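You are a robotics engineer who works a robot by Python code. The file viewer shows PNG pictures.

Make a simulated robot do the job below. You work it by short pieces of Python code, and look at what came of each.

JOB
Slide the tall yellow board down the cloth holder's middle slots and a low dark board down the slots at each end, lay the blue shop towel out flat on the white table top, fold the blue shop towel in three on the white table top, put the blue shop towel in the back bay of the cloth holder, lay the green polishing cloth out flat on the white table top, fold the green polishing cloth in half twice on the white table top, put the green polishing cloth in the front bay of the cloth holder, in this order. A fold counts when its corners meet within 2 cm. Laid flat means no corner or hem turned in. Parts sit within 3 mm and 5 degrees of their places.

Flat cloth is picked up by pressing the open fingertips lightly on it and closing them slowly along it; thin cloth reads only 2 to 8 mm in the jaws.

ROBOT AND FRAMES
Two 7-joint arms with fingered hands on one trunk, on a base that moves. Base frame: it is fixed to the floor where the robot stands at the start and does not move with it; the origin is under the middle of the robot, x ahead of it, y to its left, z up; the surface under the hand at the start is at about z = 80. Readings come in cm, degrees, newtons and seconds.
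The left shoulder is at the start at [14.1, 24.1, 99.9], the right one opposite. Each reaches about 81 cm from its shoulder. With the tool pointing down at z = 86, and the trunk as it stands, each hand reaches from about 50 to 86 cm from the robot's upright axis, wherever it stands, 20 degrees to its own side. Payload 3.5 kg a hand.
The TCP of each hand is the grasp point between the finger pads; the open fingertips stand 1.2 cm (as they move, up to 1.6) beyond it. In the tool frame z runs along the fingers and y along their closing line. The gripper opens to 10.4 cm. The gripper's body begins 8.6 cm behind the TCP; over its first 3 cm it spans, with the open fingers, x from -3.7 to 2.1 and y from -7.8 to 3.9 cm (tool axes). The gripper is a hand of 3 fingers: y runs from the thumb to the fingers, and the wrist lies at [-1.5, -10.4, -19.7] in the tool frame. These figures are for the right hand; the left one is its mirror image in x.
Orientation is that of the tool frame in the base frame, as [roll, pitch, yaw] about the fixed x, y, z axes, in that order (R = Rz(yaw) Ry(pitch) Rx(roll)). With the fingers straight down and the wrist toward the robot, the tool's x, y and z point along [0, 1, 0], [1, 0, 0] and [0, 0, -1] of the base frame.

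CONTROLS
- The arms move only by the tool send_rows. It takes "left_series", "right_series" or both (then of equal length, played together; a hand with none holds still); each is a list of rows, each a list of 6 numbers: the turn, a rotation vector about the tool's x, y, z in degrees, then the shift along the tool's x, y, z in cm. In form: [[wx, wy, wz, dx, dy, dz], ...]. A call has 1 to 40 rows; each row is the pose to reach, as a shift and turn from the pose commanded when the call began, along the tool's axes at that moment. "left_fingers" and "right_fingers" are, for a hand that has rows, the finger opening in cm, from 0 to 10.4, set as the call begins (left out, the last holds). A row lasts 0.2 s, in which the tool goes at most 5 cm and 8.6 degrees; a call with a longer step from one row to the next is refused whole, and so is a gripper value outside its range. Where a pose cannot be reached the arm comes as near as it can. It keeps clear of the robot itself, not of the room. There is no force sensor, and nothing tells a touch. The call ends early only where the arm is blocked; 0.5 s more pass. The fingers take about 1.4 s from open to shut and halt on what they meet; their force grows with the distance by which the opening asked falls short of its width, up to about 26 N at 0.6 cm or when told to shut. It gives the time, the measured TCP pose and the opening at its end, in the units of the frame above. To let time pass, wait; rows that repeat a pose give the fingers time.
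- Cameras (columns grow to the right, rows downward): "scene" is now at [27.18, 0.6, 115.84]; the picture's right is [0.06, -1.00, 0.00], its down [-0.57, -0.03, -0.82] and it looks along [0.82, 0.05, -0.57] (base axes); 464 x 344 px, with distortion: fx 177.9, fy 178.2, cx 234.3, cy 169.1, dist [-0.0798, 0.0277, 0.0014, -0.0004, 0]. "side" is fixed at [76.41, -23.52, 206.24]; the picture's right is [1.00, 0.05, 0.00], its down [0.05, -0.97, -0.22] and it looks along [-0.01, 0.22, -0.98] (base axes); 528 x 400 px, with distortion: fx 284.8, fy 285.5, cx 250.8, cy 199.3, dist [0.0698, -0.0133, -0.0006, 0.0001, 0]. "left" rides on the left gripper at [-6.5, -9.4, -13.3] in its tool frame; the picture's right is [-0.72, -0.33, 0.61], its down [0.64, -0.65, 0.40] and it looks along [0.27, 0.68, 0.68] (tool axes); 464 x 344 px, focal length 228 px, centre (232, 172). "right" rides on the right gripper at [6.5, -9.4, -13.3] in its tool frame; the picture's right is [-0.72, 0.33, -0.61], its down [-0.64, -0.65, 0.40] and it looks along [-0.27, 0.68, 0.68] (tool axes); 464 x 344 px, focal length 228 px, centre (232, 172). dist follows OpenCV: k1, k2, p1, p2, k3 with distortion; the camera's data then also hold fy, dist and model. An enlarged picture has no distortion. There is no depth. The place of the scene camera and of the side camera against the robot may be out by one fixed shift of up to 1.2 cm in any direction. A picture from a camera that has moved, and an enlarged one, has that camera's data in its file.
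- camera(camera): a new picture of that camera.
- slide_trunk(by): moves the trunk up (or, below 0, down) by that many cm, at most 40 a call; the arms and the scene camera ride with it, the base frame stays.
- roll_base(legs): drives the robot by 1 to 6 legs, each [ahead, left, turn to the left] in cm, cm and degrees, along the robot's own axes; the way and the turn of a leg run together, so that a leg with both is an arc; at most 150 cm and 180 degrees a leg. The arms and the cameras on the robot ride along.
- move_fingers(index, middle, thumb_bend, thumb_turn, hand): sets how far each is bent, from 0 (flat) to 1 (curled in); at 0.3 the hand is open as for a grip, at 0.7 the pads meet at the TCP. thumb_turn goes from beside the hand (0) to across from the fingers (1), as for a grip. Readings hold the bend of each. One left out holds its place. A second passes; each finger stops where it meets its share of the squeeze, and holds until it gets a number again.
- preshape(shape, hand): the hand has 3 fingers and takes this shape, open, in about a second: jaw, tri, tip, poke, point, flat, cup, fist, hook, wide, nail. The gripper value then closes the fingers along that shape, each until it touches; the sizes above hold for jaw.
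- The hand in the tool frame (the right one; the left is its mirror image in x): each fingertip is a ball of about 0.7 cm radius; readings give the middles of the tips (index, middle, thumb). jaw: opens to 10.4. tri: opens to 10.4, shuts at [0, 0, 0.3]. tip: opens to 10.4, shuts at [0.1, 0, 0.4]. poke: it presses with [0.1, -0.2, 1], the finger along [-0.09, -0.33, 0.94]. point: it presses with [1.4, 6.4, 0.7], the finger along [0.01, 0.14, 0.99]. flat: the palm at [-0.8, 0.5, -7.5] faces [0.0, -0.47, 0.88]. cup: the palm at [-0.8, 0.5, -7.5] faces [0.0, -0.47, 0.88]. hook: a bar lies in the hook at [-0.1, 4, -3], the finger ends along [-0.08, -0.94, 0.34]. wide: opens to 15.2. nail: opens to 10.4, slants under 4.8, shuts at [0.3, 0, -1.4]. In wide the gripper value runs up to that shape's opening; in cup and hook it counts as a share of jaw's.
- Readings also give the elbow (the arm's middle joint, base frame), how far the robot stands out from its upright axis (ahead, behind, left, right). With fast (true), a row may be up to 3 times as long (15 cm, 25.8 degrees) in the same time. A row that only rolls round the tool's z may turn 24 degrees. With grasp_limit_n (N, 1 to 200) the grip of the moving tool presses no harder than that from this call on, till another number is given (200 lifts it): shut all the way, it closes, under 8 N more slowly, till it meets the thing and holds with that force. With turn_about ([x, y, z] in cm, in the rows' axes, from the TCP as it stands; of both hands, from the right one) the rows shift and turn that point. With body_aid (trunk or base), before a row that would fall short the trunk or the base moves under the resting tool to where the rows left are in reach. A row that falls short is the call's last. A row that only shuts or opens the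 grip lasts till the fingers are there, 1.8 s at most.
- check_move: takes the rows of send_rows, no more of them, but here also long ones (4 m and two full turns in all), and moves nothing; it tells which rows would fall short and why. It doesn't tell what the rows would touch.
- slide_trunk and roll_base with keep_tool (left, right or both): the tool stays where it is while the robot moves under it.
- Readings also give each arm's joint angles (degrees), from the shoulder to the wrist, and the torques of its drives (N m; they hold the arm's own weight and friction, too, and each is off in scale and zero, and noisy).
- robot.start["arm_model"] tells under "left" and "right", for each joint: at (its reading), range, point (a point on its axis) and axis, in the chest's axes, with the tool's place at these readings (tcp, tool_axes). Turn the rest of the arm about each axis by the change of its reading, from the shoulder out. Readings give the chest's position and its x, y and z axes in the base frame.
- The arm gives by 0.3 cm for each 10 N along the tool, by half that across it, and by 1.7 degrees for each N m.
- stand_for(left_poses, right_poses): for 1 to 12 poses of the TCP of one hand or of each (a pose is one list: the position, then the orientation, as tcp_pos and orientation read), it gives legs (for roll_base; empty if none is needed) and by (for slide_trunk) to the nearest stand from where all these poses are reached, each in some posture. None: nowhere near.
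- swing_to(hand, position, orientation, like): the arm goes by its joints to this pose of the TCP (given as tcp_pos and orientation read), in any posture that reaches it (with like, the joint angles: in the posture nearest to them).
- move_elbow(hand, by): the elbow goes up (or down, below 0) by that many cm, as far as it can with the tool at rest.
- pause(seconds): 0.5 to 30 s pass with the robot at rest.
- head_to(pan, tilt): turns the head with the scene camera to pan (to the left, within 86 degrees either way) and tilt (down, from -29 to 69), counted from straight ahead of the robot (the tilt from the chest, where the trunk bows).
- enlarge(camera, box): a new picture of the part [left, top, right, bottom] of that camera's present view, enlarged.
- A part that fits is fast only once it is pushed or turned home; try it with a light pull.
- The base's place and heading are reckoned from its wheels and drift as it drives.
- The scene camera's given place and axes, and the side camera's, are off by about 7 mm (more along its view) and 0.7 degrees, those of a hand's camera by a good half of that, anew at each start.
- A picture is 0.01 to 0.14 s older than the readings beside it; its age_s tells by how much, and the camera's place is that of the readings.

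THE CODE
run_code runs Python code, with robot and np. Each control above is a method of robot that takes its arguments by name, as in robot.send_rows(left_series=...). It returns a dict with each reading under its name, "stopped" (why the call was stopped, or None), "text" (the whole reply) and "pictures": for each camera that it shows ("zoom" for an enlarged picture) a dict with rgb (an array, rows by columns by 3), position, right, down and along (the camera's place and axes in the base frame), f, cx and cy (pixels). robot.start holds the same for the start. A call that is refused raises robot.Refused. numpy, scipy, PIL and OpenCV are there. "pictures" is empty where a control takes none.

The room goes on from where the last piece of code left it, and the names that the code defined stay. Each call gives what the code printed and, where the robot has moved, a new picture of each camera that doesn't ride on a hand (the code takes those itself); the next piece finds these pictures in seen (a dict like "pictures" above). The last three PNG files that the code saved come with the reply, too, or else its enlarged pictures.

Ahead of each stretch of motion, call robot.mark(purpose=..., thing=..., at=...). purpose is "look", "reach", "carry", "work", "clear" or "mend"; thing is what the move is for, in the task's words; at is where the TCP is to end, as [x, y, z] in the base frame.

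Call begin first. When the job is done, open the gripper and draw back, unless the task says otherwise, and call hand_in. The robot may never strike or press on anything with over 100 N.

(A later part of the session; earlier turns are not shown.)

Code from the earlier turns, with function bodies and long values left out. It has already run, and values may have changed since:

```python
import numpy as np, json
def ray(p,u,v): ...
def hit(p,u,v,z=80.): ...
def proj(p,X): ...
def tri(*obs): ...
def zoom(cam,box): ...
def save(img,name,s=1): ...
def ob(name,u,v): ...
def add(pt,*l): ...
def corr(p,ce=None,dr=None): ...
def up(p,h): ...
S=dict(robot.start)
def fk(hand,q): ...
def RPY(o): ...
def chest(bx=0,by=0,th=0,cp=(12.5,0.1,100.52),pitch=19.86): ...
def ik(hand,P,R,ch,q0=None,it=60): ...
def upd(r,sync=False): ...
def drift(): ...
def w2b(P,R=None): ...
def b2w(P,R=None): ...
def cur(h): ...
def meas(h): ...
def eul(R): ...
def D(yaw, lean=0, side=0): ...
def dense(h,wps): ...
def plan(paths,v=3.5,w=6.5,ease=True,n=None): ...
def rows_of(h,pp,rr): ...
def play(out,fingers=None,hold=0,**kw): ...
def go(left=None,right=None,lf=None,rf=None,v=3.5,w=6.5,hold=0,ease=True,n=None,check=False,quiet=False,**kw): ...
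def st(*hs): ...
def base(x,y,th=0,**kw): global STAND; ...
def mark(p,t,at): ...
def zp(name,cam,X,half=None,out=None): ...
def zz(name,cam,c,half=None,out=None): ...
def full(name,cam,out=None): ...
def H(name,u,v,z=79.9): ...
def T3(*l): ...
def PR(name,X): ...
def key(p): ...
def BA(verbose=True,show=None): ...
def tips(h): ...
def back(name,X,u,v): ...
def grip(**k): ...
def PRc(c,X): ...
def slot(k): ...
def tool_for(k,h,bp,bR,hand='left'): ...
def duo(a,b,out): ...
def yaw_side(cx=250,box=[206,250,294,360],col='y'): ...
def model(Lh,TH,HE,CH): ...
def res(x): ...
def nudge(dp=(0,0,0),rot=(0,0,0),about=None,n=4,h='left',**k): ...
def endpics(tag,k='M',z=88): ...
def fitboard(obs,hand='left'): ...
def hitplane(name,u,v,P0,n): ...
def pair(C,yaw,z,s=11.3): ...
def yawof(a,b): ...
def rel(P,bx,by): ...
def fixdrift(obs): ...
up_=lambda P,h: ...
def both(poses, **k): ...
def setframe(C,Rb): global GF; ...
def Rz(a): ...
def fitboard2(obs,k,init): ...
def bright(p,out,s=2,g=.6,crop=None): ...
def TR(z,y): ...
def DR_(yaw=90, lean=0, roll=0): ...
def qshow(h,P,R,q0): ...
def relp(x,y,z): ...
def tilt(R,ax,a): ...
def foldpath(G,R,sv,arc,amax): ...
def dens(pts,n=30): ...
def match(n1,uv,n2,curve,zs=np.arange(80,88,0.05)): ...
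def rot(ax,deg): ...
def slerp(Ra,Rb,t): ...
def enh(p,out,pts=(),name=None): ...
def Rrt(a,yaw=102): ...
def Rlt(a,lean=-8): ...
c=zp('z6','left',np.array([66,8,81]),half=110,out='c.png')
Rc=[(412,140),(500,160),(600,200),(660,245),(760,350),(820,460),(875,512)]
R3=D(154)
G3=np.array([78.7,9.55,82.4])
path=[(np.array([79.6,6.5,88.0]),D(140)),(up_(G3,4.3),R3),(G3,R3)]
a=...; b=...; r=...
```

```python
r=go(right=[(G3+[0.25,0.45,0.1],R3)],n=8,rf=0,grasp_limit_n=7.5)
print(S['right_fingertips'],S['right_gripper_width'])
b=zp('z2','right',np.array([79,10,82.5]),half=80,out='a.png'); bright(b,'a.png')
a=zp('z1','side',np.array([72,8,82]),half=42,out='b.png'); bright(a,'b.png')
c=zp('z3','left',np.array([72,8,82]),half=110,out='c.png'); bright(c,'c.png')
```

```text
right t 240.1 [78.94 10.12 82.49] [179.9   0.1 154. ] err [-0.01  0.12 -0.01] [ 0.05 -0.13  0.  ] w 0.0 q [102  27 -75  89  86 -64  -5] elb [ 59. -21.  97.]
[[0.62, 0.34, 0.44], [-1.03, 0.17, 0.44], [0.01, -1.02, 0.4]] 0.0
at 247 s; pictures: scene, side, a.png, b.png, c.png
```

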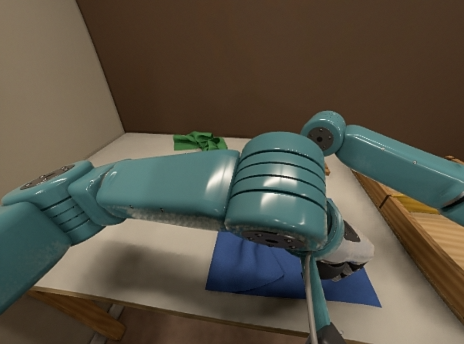

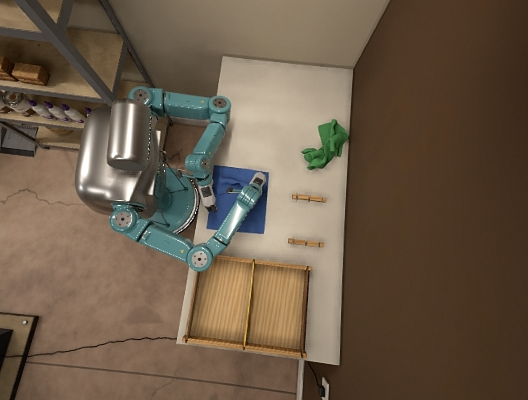

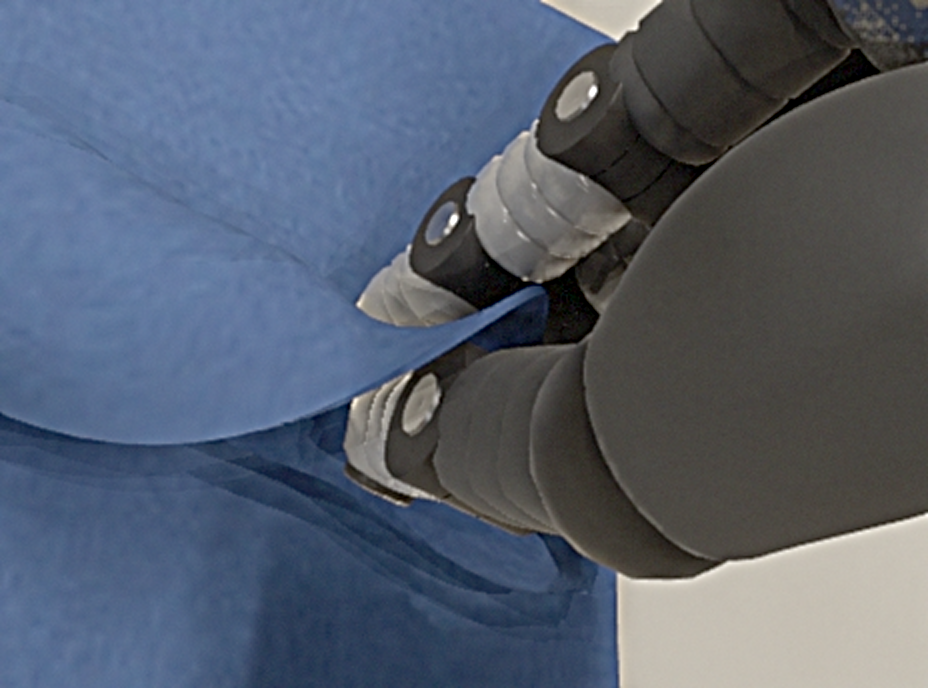

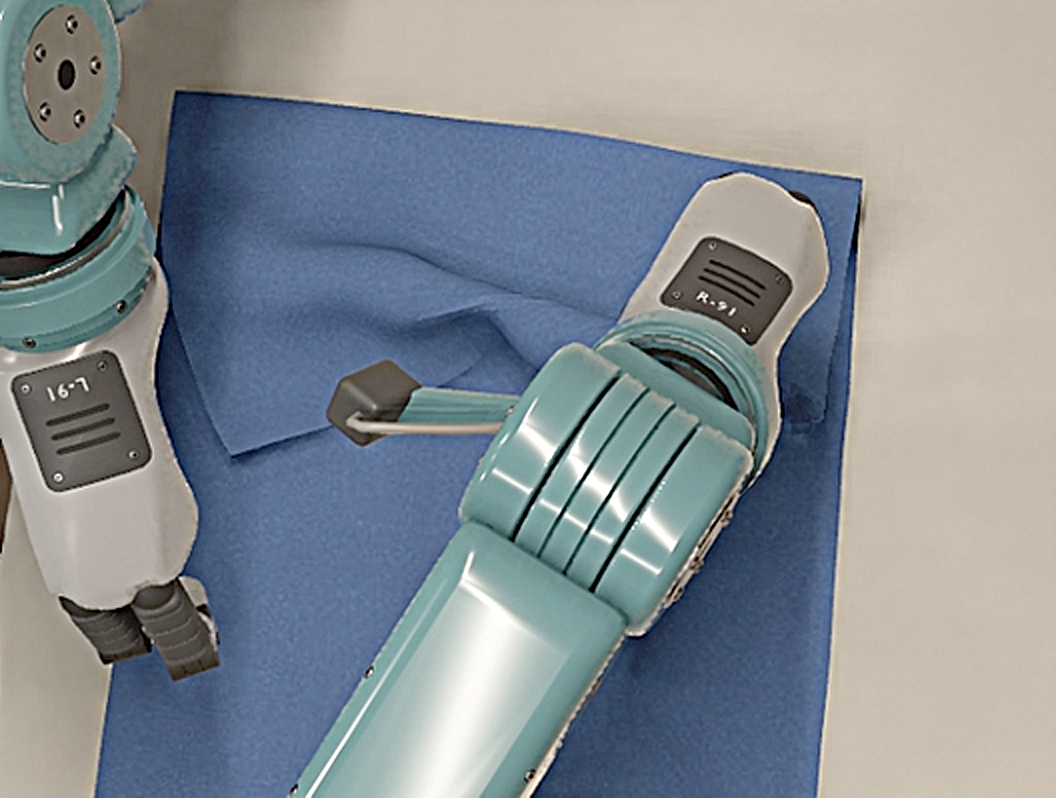

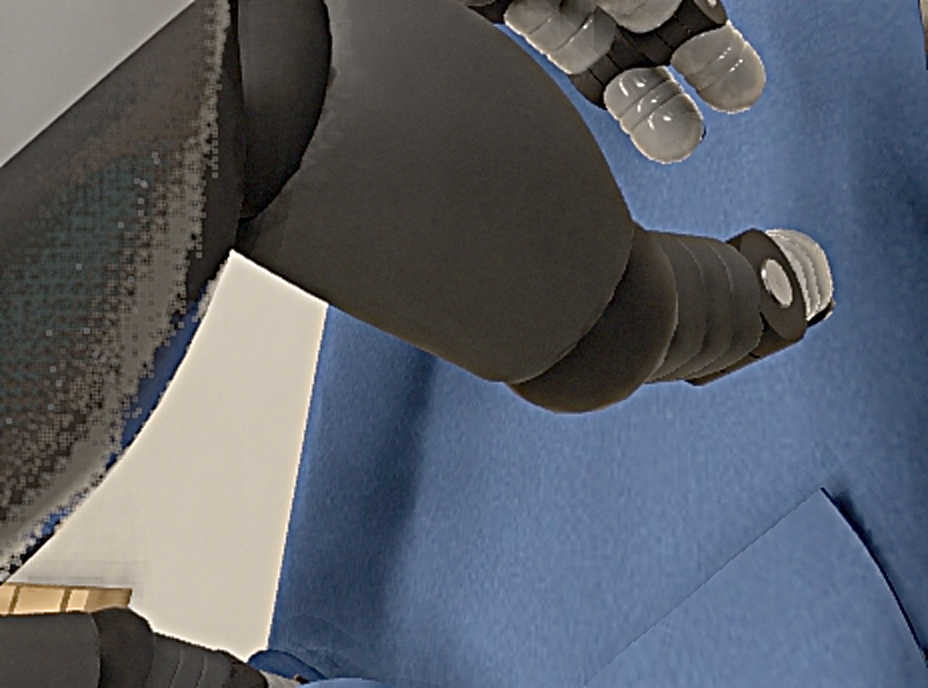

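```python
R4=D(172); G4=np.array([80.6,9.6,87.0])
RL2=D(12); GL2=np.array([62.1,9.8,81.25])
L=[(np.array([60.0,4.5,86.0]),D(18)),(up_(GL2,3.2),RL2)]
Rp=[(np.array([79.6,10.0,85.0]),D(162)),(G4,R4)]
r=go(left=L,right=Rp,v=1.2,w=4,check=True)
if 'every row' in r['text']:
    mark('mend','blue shop towel',up_(GL2,3.2))
    r=go(left=L,right=Rp,v=1.2,w=4,lf=3.7,rf=0,grasp_limit_n=20)
    print(r['stopped'],S['right_fingertips'])
    b=zp('z2','right',np.array([76,10,84]),half=130,out='a.png'); bright(b,'a.png')
    a=zp('z1','side',np.array([72,8,82]),half=42,out='b.png'); bright(a,'b.png')
    T=tips('left').copy(); T[:,2]=80.5
    c=zp('z3','left',np.array([62.5,9,80.5]),half=80,out='c.png'); enh(c,'c.png',T,'z3')
```

```text
check 10 every row is in reach
left fingertips at the last pose, as now bent (base frame): [[61.1, 9.3, 84.0], [62.7, 9.7, 84.0], [60.7, 13.4, 84.1]]
right fingertips at the last pose, as now bent (base frame): [[79.2, 11.8, 86.6], [80.9, 11.4, 86.6], [79.8, 10.4, 86.6]]
left t 253.2 [62.09  9.77 84.4 ] [179.9   0.   12.2] err [-0.01 -0.03 -0.05] [-0.1  -0.02  0.2 ] w 3.64 q [ 96  23 -68 119  77 -74  15] elb [59. 48. 95.]
right t 253.2 [80.73  9.63 86.99] [180.    0.3 171.9] err [ 0.13  0.03 -0.01] [-0.04 -0.3  -0.1 ] w 0.0 q [105  21 -69  72 100 -76 -33] elb [ 60. -17.  99.]
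None [[0.7, 0.1, 0.44], [-1.05, 0.1, 0.45], [-0.01, -0.89, 0.42]]
at 253 s; pictures: scene, side, a.png, b.png, c.png
```

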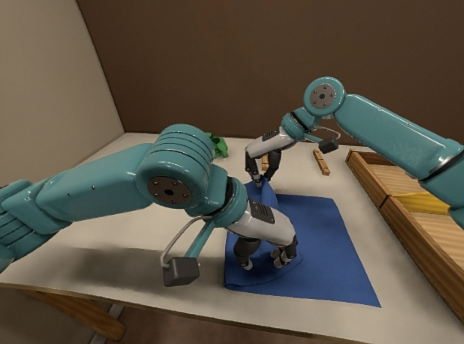

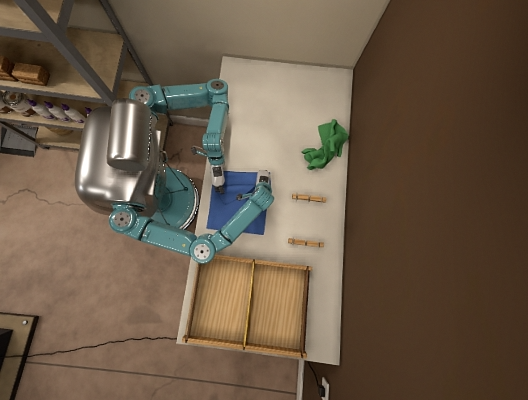

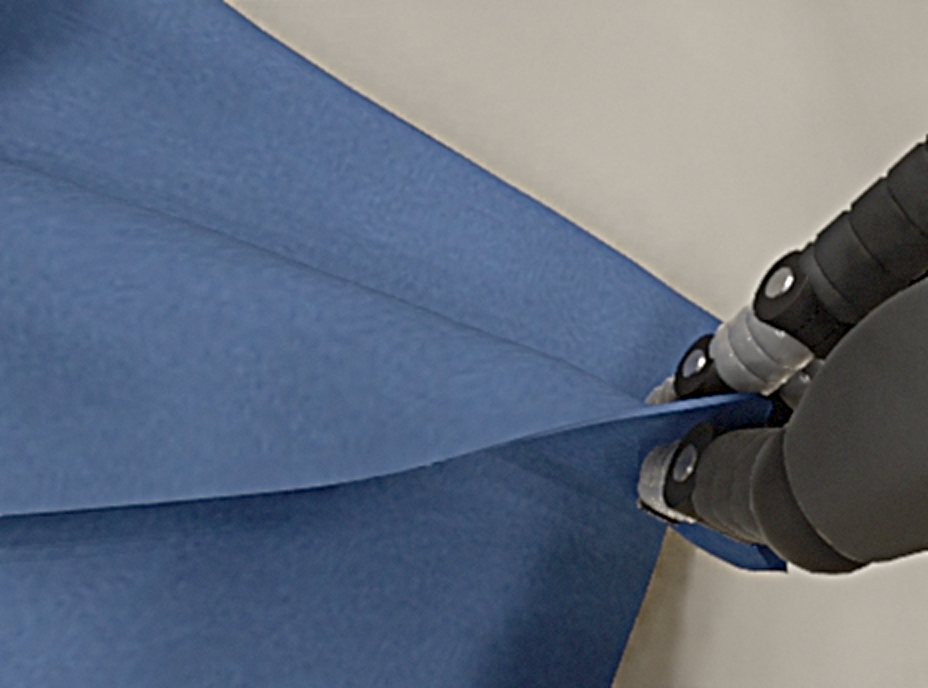

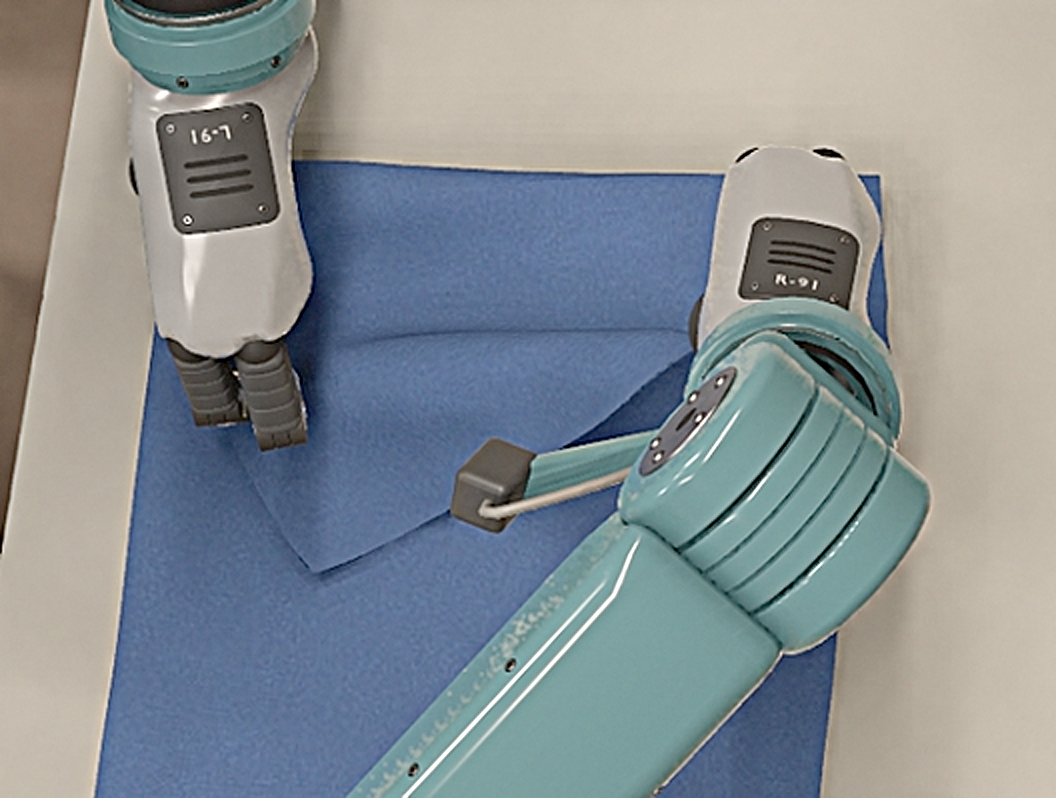

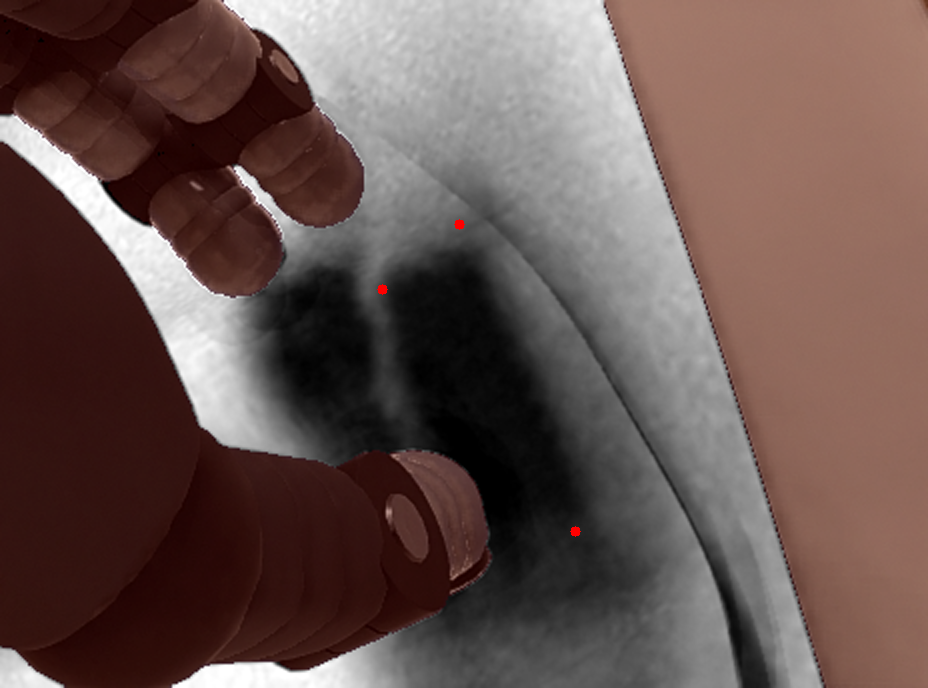

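```python
C=H('z1',315,573,80.6); e1=H('z1',450,510,80.7)-C; e2=H('z1',235,450,80.6)-C
e1[2]=0;e2[2]=0;e1/=np.linalg.norm(e1);e2/=np.linalg.norm(e2)
print(C,e1,e2)
print('side edge by left cam',[H('z3',*uv,80.5).round(2) for uv in [(385,145),(490,220),(600,365)]],'by side',H('z1',235,450,80.6),H('z1',275,512,80.6))
RL2=D(18); F=C+1.9*e1+1.1*e2; GL2=F-2.5*RL2[:,1]-0.25*RL2[:,0]; GL2[2]=81.25
print(GL2)
mark('mend','blue shop towel',GL2)
r=go(left=[(up_(GL2,1.8),RL2)],v=1.4,w=4)
T=tips('left').copy(); T[:,2]=80.5
c=zp('z3','left',GL2*[1,1,0]+[0.5,-1.5,80.5],half=70,out='c.png'); enh(c,'c.png',T,'z3')
b=zp('z2','scene',GL2*[1,1,0]+[0.5,-1.5,80.5],half=32,out='a.png'); enh(b,'a.png',T,'z2')
```

```text
[64.79  1.65 80.6 ] [0.88 0.47 0.  ] [-0.59  0.81  0.  ]
side edge by left cam [array([63.03,  4.89, 80.5 ]), array([61.47,  7.27, 80.5 ]), array([60.43, 10.27, 80.5 ])] by side [61.6   6.03 80.6 ] [63.21  3.81 80.6 ]
[64.81  5.74 81.25]
left t 254.6 [64.68  5.6  83.07] [-179.8    0.2   17.7] err [-0.13 -0.14  0.02] [ 0.13  0.25 -0.3 ] w 3.64 q [ 96  15 -71 110  71 -74  19] elb [59. 44. 94.]
at 255 s; pictures: scene, side, c.png, a.png
```

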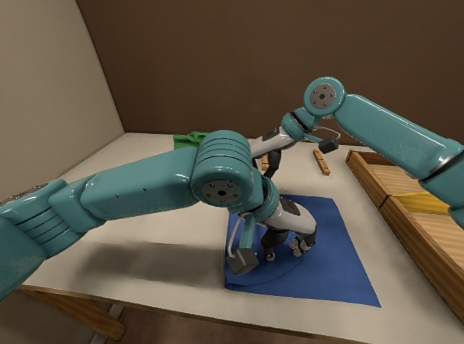

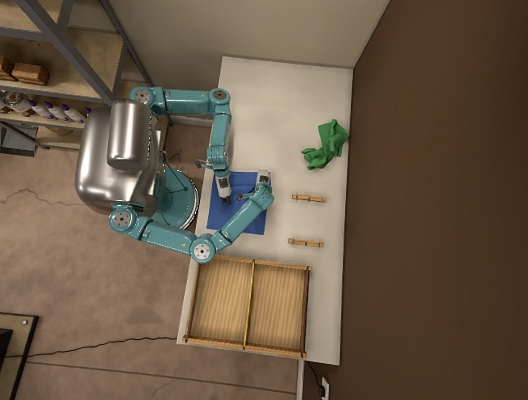

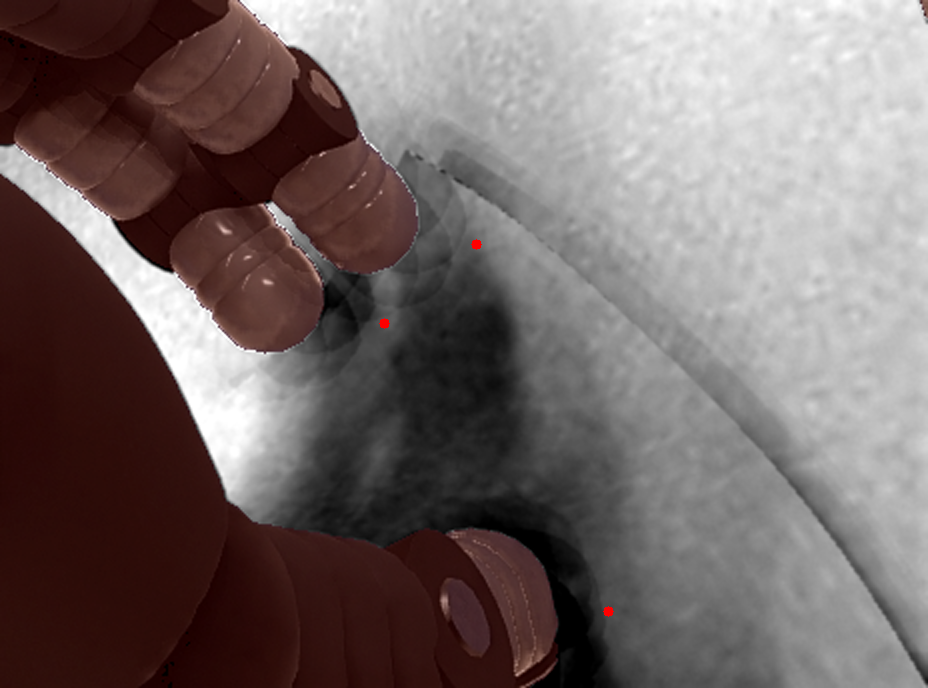

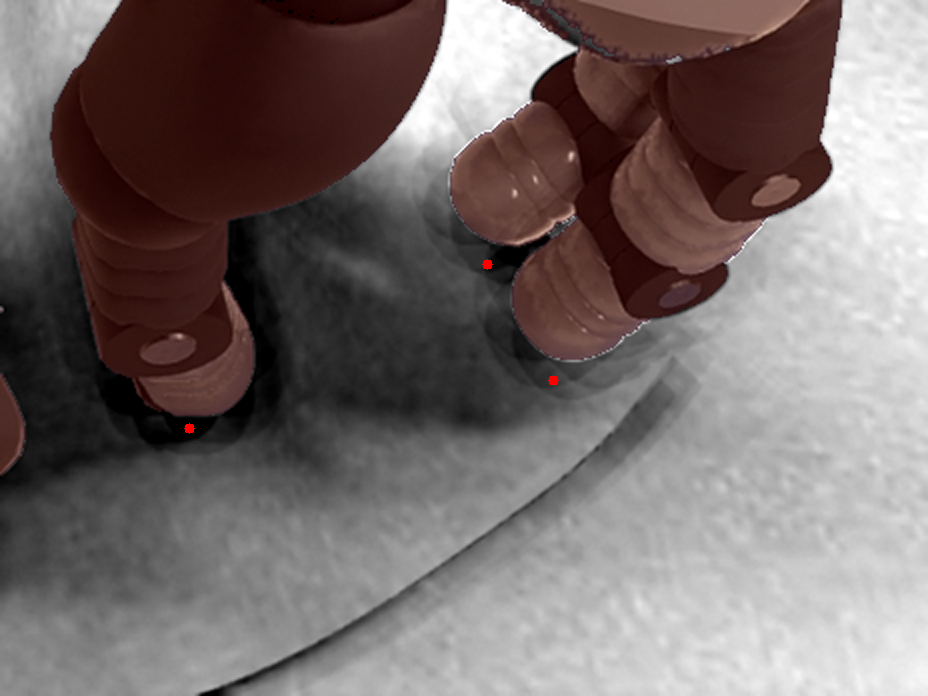

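```python
GL2=GL2+[0.1,0.1,0]; GL2[2]=81.3
r=go(left=[(GL2,RL2)],v=0.7)
grip(left=0,lim=7.5,n=5)
c=zp('z3','left',GL2*[1,1,0]+[0,0,80.8],half=90,out='a.png'); bright(c,'a.png')
b=zp('z2','scene',GL2*[1,1,0]+[0,0,80.8],half=50,out='b.png'); bright(b,'b.png')
st()
```

```text
left t 256.0 [64.98  5.83 81.45] [-179.9    0.    17.9] err [ 0.07 -0.    0.15] [ 0.1   0.03 -0.1 ] w 3.64 q [ 94  16 -72 110  69 -72  18] elb [59. 44. 93.]
grip {'left': (0.01, [[-0.61, 0.69, 0.45], [1.13, 0.54, 0.52], [-0.01, -1.08, 0.38]])}
left t 257.8 [64.77  5.74 81.49] [-179.9    0.1   17.9] err [-0.14 -0.1   0.19] [ 0.06  0.13 -0.1 ] w 0.01 q [ 94  16 -72 110  69 -72  18] elb [59. 45. 93.]
right t 257.8 [80.71  9.63 87.01] [-180.     0.3  171.8] err [0.11 0.03 0.01] [-0.04 -0.3  -0.2 ] w 0.0 q [105  21 -69  72  99 -76 -33] elb [ 60. -17.  99.]
at 259 s; pictures: scene, side, a.png, b.png
```

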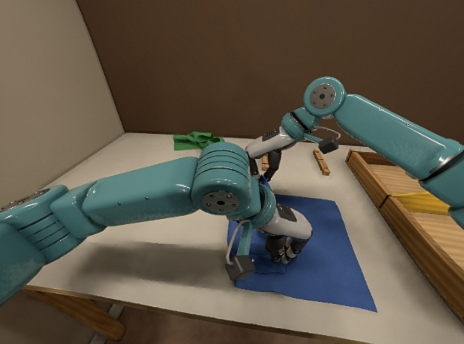

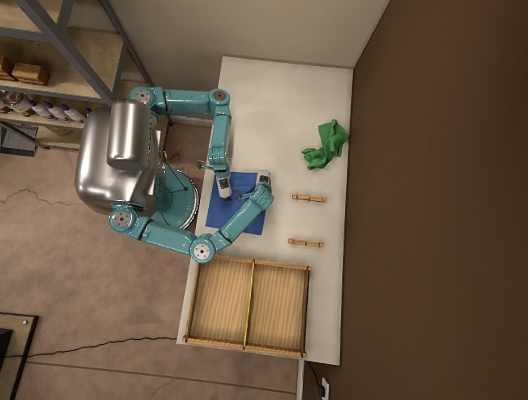

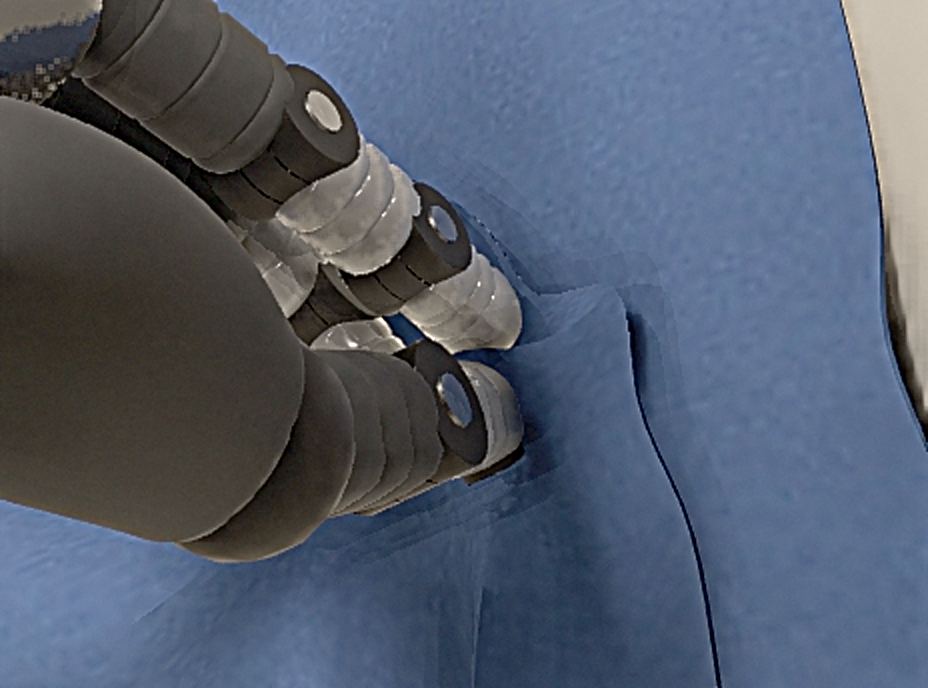

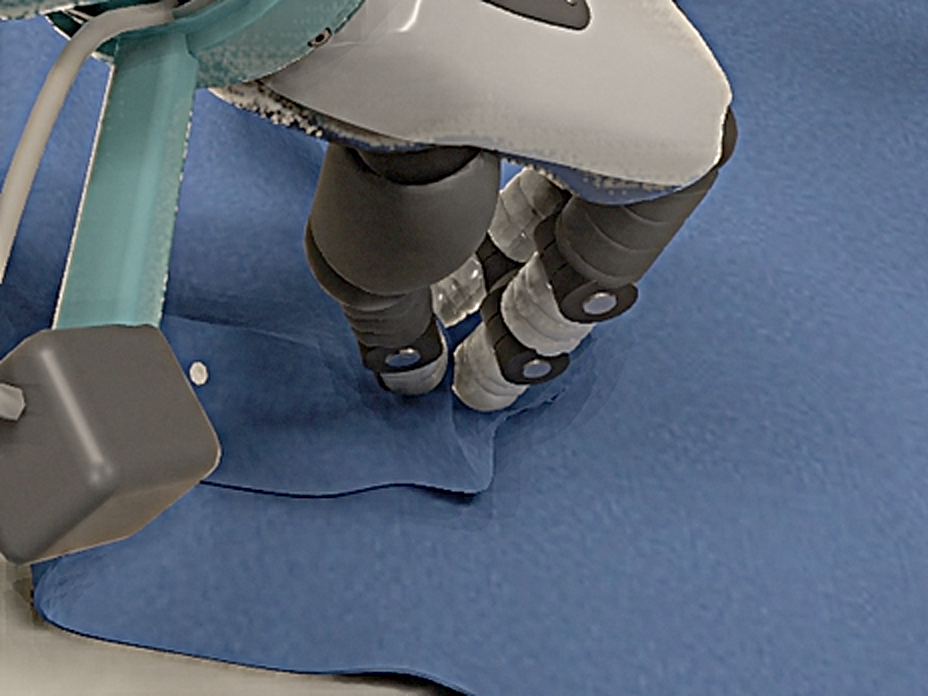

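```python
r=go(left=[(up_(GL2,2.4),RL2)],v=0.7)
b=zp('z2','scene',np.array([62,6,81]),half=60,out='a.png'); bright(b,'a.png')
c=zp('z3','left',GL2*[1,1,0]+[-1,0,82],half=110,out='b.png'); bright(c,'b.png')
a=zp('z1','side',np.array([72,5,82]),half=46,out='c.png'); bright(a,'c.png')
print(S['left_fingertips'])
```

```text
left t 260.1 [64.92  5.8  83.54] [-179.8    0.1   17.9] err [ 0.01 -0.04 -0.16] [ 0.16  0.16 -0.1 ] w 0.01 q [ 97  15 -70 110  72 -74  19] elb [60. 44. 95.]
[[-0.81, 0.37, 0.35], [1.21, 0.12, 0.42], [0.11, -0.94, 0.35]]
at 260 s; pictures: scene, side, a.png, b.png, c.png
```

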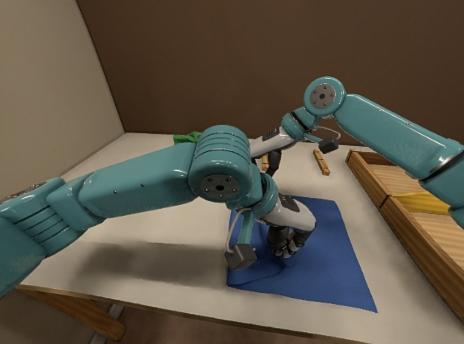

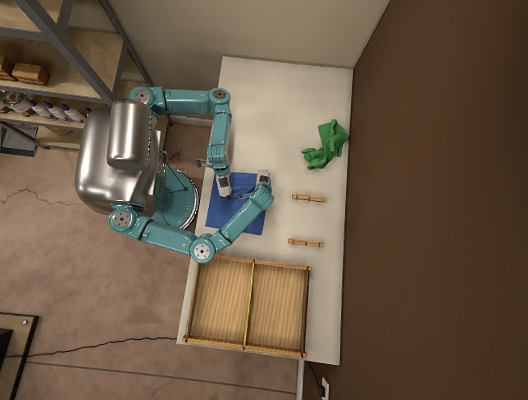

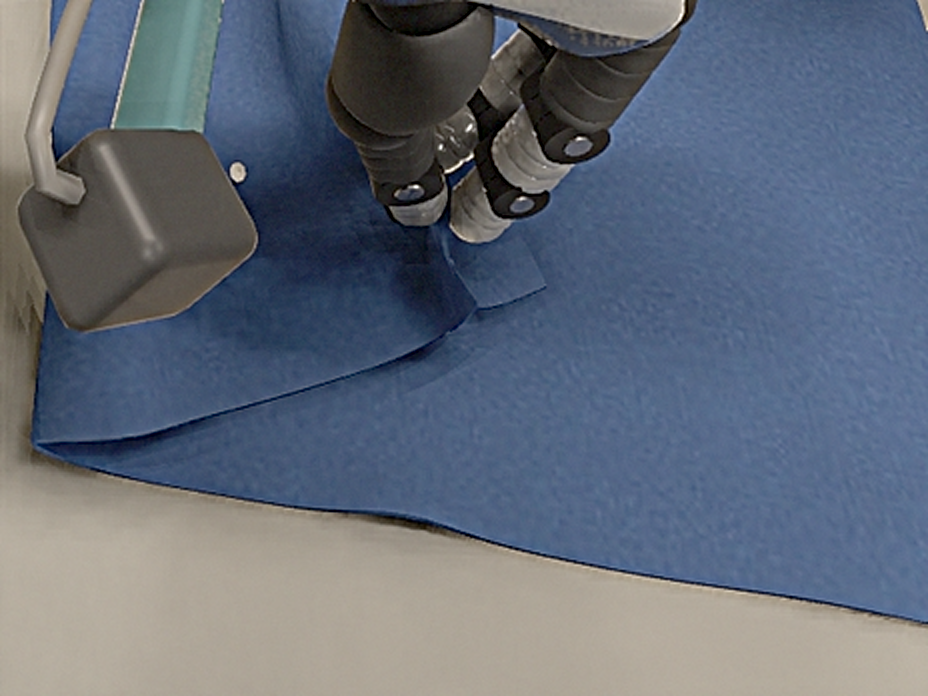

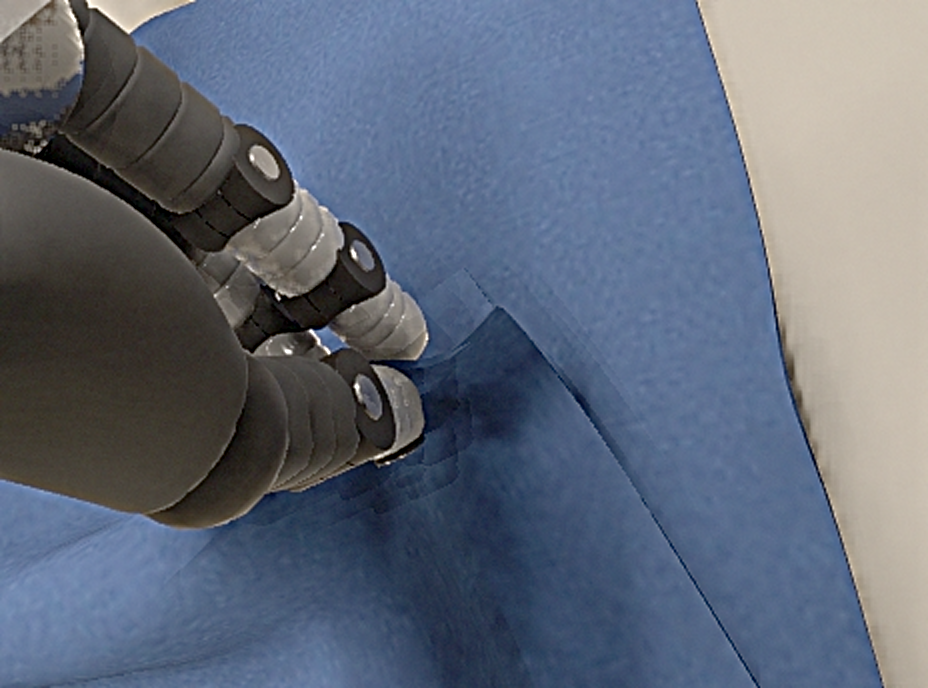

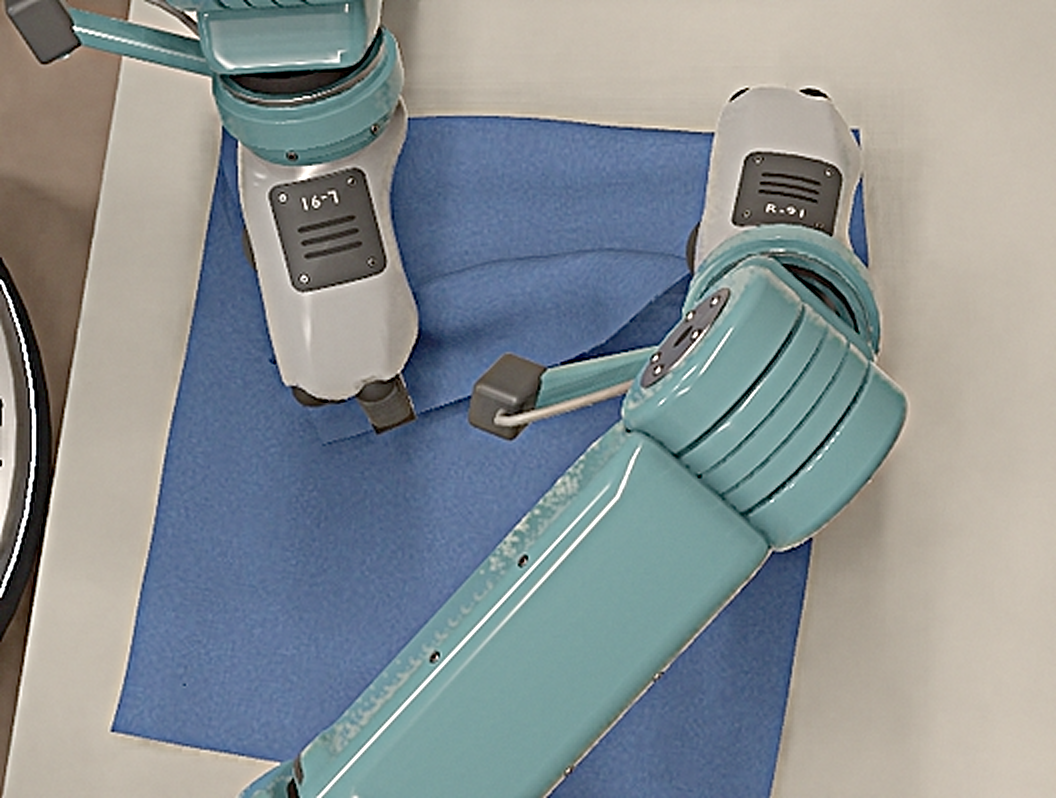

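```python
print('corner',T3(('z1',325,443),('z2',545,288),('z3',467,268)))
print('ridge end',T3(('z2',478,310),('z3',499,306)))
print('NR',H('z1',112,731,80.2),'crease near',H('z2',33,443,80.6))
print(tips('left'))
b=zp('z4','scene',np.array([64,5.5,82]),half=20,out='a.png'); enh(b,'a.png')
c=zp('z5','left',np.array([64,5.5,82]),half=45,out='b.png'); enh(c,'b.png')
c=zp('z6','right',np.array([68,6,82]),half=90,out='c.png'); bright(c,'c.png')
```

```text
corner (array([64.07,  3.2 , 80.27]), [0.16954542858966679, 0.2176882156232861, 0.3792482312966519])
ridge end (array([62.7 ,  5.39, 81.95]), [0.3343099081905777, 0.3343099081905789])
NR [56.5  -8.63 80.2 ] crease near [59.29 16.15 80.6 ]
[[64.26  5.2  83.19]
 [66.11  6.05 83.12]
 [64.74  6.72 83.19]]
at 260 s; pictures: a.png, b.png, c.png
```

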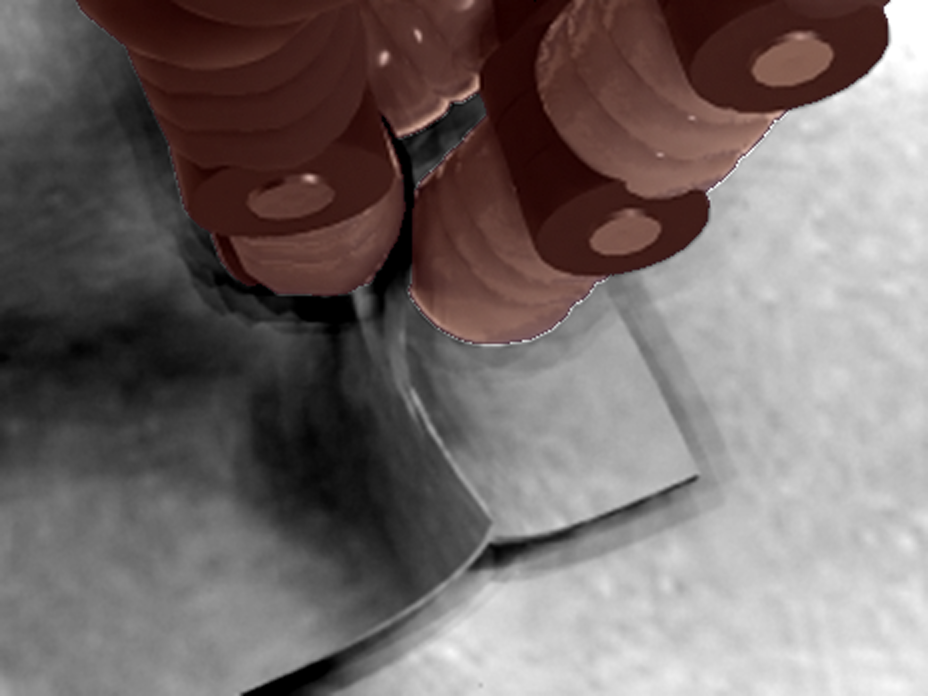

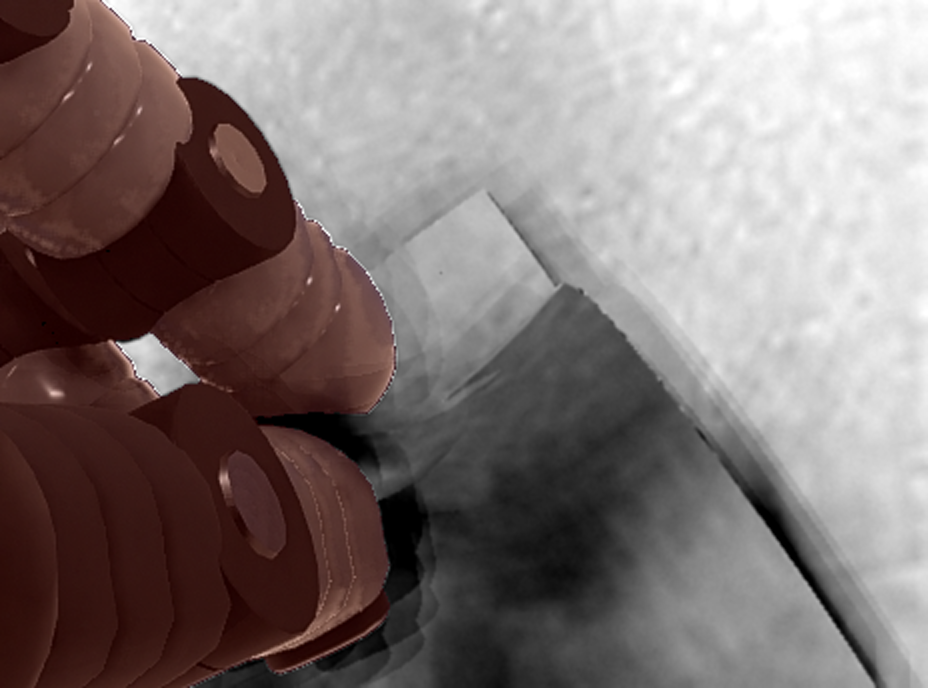

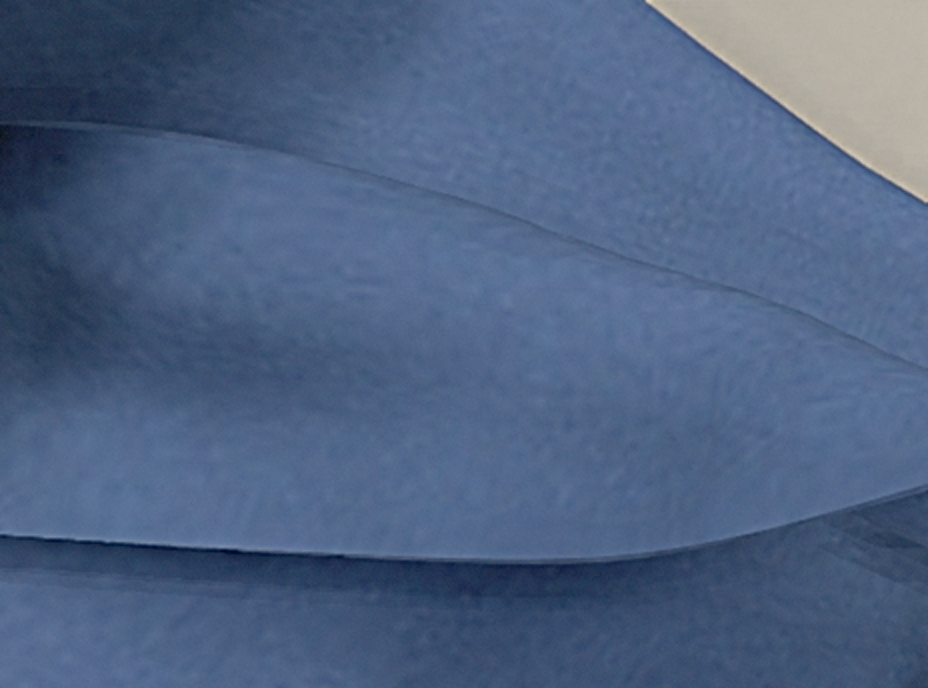

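```python
NR=H('z1',112,731,80.2); Nn=H('z1',222,130,80.3); F1=H('z1',775,795,80.2); F2=H('z1',812,545,80.2); F3=H('z1',862,130,80.6)
print(NR,Nn,F1,F2,F3,H('z1',280,763,80.2))
u=(Nn-NR);u[2]=0;u/=np.linalg.norm(u); u2=F2-F1;u2/=np.linalg.norm(u2); print(u,u2)
u=(u+u2)/2;u/=np.linalg.norm(u); t=np.array([u[1],-u[0],0])
def TW(s,a,z): return np.array([*(NR+u*s+t*a)[:2],z])
print('crease',TW(29.2,0,80),TW(29.2,25.4,80),'hem',TW(14.6,0,80),TW(14.6,25.4,80))
ang=np.degrees(np.arctan2(t[1],t[0])); print(ang)
RL3=D(2); R5=D(172)
L=[(np.array([64.0,8.0,86.3]),D(15)),(TW(23.5,3.6,89.3),D(8)),(TW(28,2.9,91.0),rot([0,1,0],-3)@D(8)),(TW(32,2.8,90.6),rot([0,1,0],-3)@D(10))]
Rp=[(np.array([81.0,10.5,88.0]),R5),(TW(23.5,22.5,89.8),R5),(TW(28,22.7,91.2),R5),(TW(32,22.7,90.8),R5)]
for a,b in zip(L,Rp): print(a[0].round(1),b[0].round(1),np.linalg.norm(a[0]-b[0]).round(1))
r=go(left=L,right=Rp,v=1.1,w=3,check=True)
```

```text
[56.5  -8.63 80.2 ] [58.9  15.75 80.3 ] [82.15 -9.86 80.2 ] [83.22 -0.02 80.2 ] [84.59 16.93 80.6 ] [63.06 -9.55 80.2 ]
[0.1 1.  0. ] [0.11 0.99 0.  ]
crease [59.5  20.41 80.  ] [84.77 17.8  80.  ] hem [58.    5.89 80.  ] [83.27  3.28 80.  ]
-5.90689218169745
[64.   8.  86.3] [81.  10.5 88. ] 17.3
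[62.5 14.4 89.3] [81.3 12.4 89.8] 18.9
[62.3 18.9 91. ] [82.  16.9 91.2] 19.8
[62.6 22.9 90.6] [82.4 20.9 90.8] 19.9
check 22 every row is in reach
left fingertips at the last pose, as now bent (base frame): [[60.9, 23.9, 90.1], [62.7, 24.5, 90.2], [61.4, 25.4, 90.3]]
right fingertips at the last pose, as now bent (base frame): [[80.7, 22.9, 90.4], [82.4, 22.7, 90.4], [81.3, 21.8, 90.4]]
at 260 s; pictures: scene, side
```

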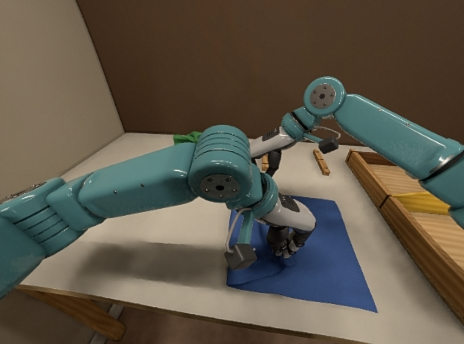

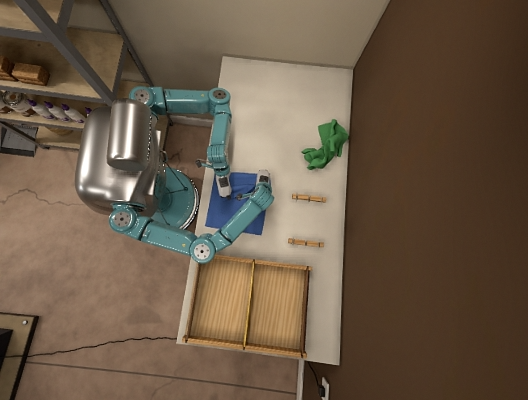

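```python
L=[(np.array([64.0,8.0,86.0]),D(12)),(TW(23.5,3.6,89.0),D(4)),(TW(28,2.9,90.8),D(-2)),(TW(32,2.8,90.6),D(-6))]
Rp=[(np.array([81.0,10.5,88.0]),R5),(TW(23.5,22.5,89.8),R5),(TW(28,22.7,91.0),R5),(TW(31.5,22.7,90.8),R5)]
r=go(left=L,right=Rp,v=1.1,w=3,check=True)
if 'every row' in r['text']:
    mark('mend','blue shop towel',Rp[-1][0])
    r=go(left=L[:1],right=Rp[:1],v=0.7,w=3,lf=0,rf=0,grasp_limit_n=22)
    if not r['stopped']: r=go(left=L[1:],right=Rp[1:],v=1.1,w=3)
    b=zp('z2','scene',np.array([68,15,84]),half=90,out='a.png'); bright(b,'a.png')
    c=zp('z3','left',np.array([68,20,85]),half=150,out='b.png'); bright(c,'b.png')
    a=zp('z1','side',np.array([72,8,82]),half=56,out='c.png'); bright(a,'c.png')
```

```text
check 22 every row is in reach
left fingertips at the last pose, as now bent (base frame): [[60.8, 24.1, 90.2], [62.7, 24.2, 90.2], [61.7, 25.4, 90.3]]
right fingertips at the last pose, as now bent (base frame): [[80.7, 22.4, 90.4], [82.4, 22.2, 90.4], [81.2, 21.3, 90.4]]
left t 261.6 [63.9   7.91 85.8 ] [179.9  -0.1  12. ] err [-0.1  -0.09 -0.2 ] [-0.08 -0.12  0.  ] w 0.01 q [ 99  19 -68 112  79 -75  12] elb [60. 46. 96.]
right t 261.6 [81.09 10.61 87.92] [-180.     0.3  171.8] err [ 0.09  0.11 -0.08] [-0.04 -0.3  -0.2 ] w 0.0 q [107  19 -70  69 101 -76 -33] elb [ 60. -16. 100.]
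left t 265.9 [62.9  22.76 90.71] [-179.9   -0.2   -5.7] err [ 0.32 -0.15  0.11] [ 0.08 -0.21  0.3 ] w 0.01 q [ 96  40 -52 116 106 -86 -19] elb [54. 56. 96.]
right t 265.9 [82.04 20.68 90.7 ] [180.   -0.4 171.9] err [-0.28  0.31 -0.1 ] [ 0.06  0.4  -0.1 ] w 0.0 q [113  -2 -69  46  99 -77 -35] elb [ 61.  -6. 103.]
at 266 s; pictures: scene, side, a.png, b.png, c.png
```

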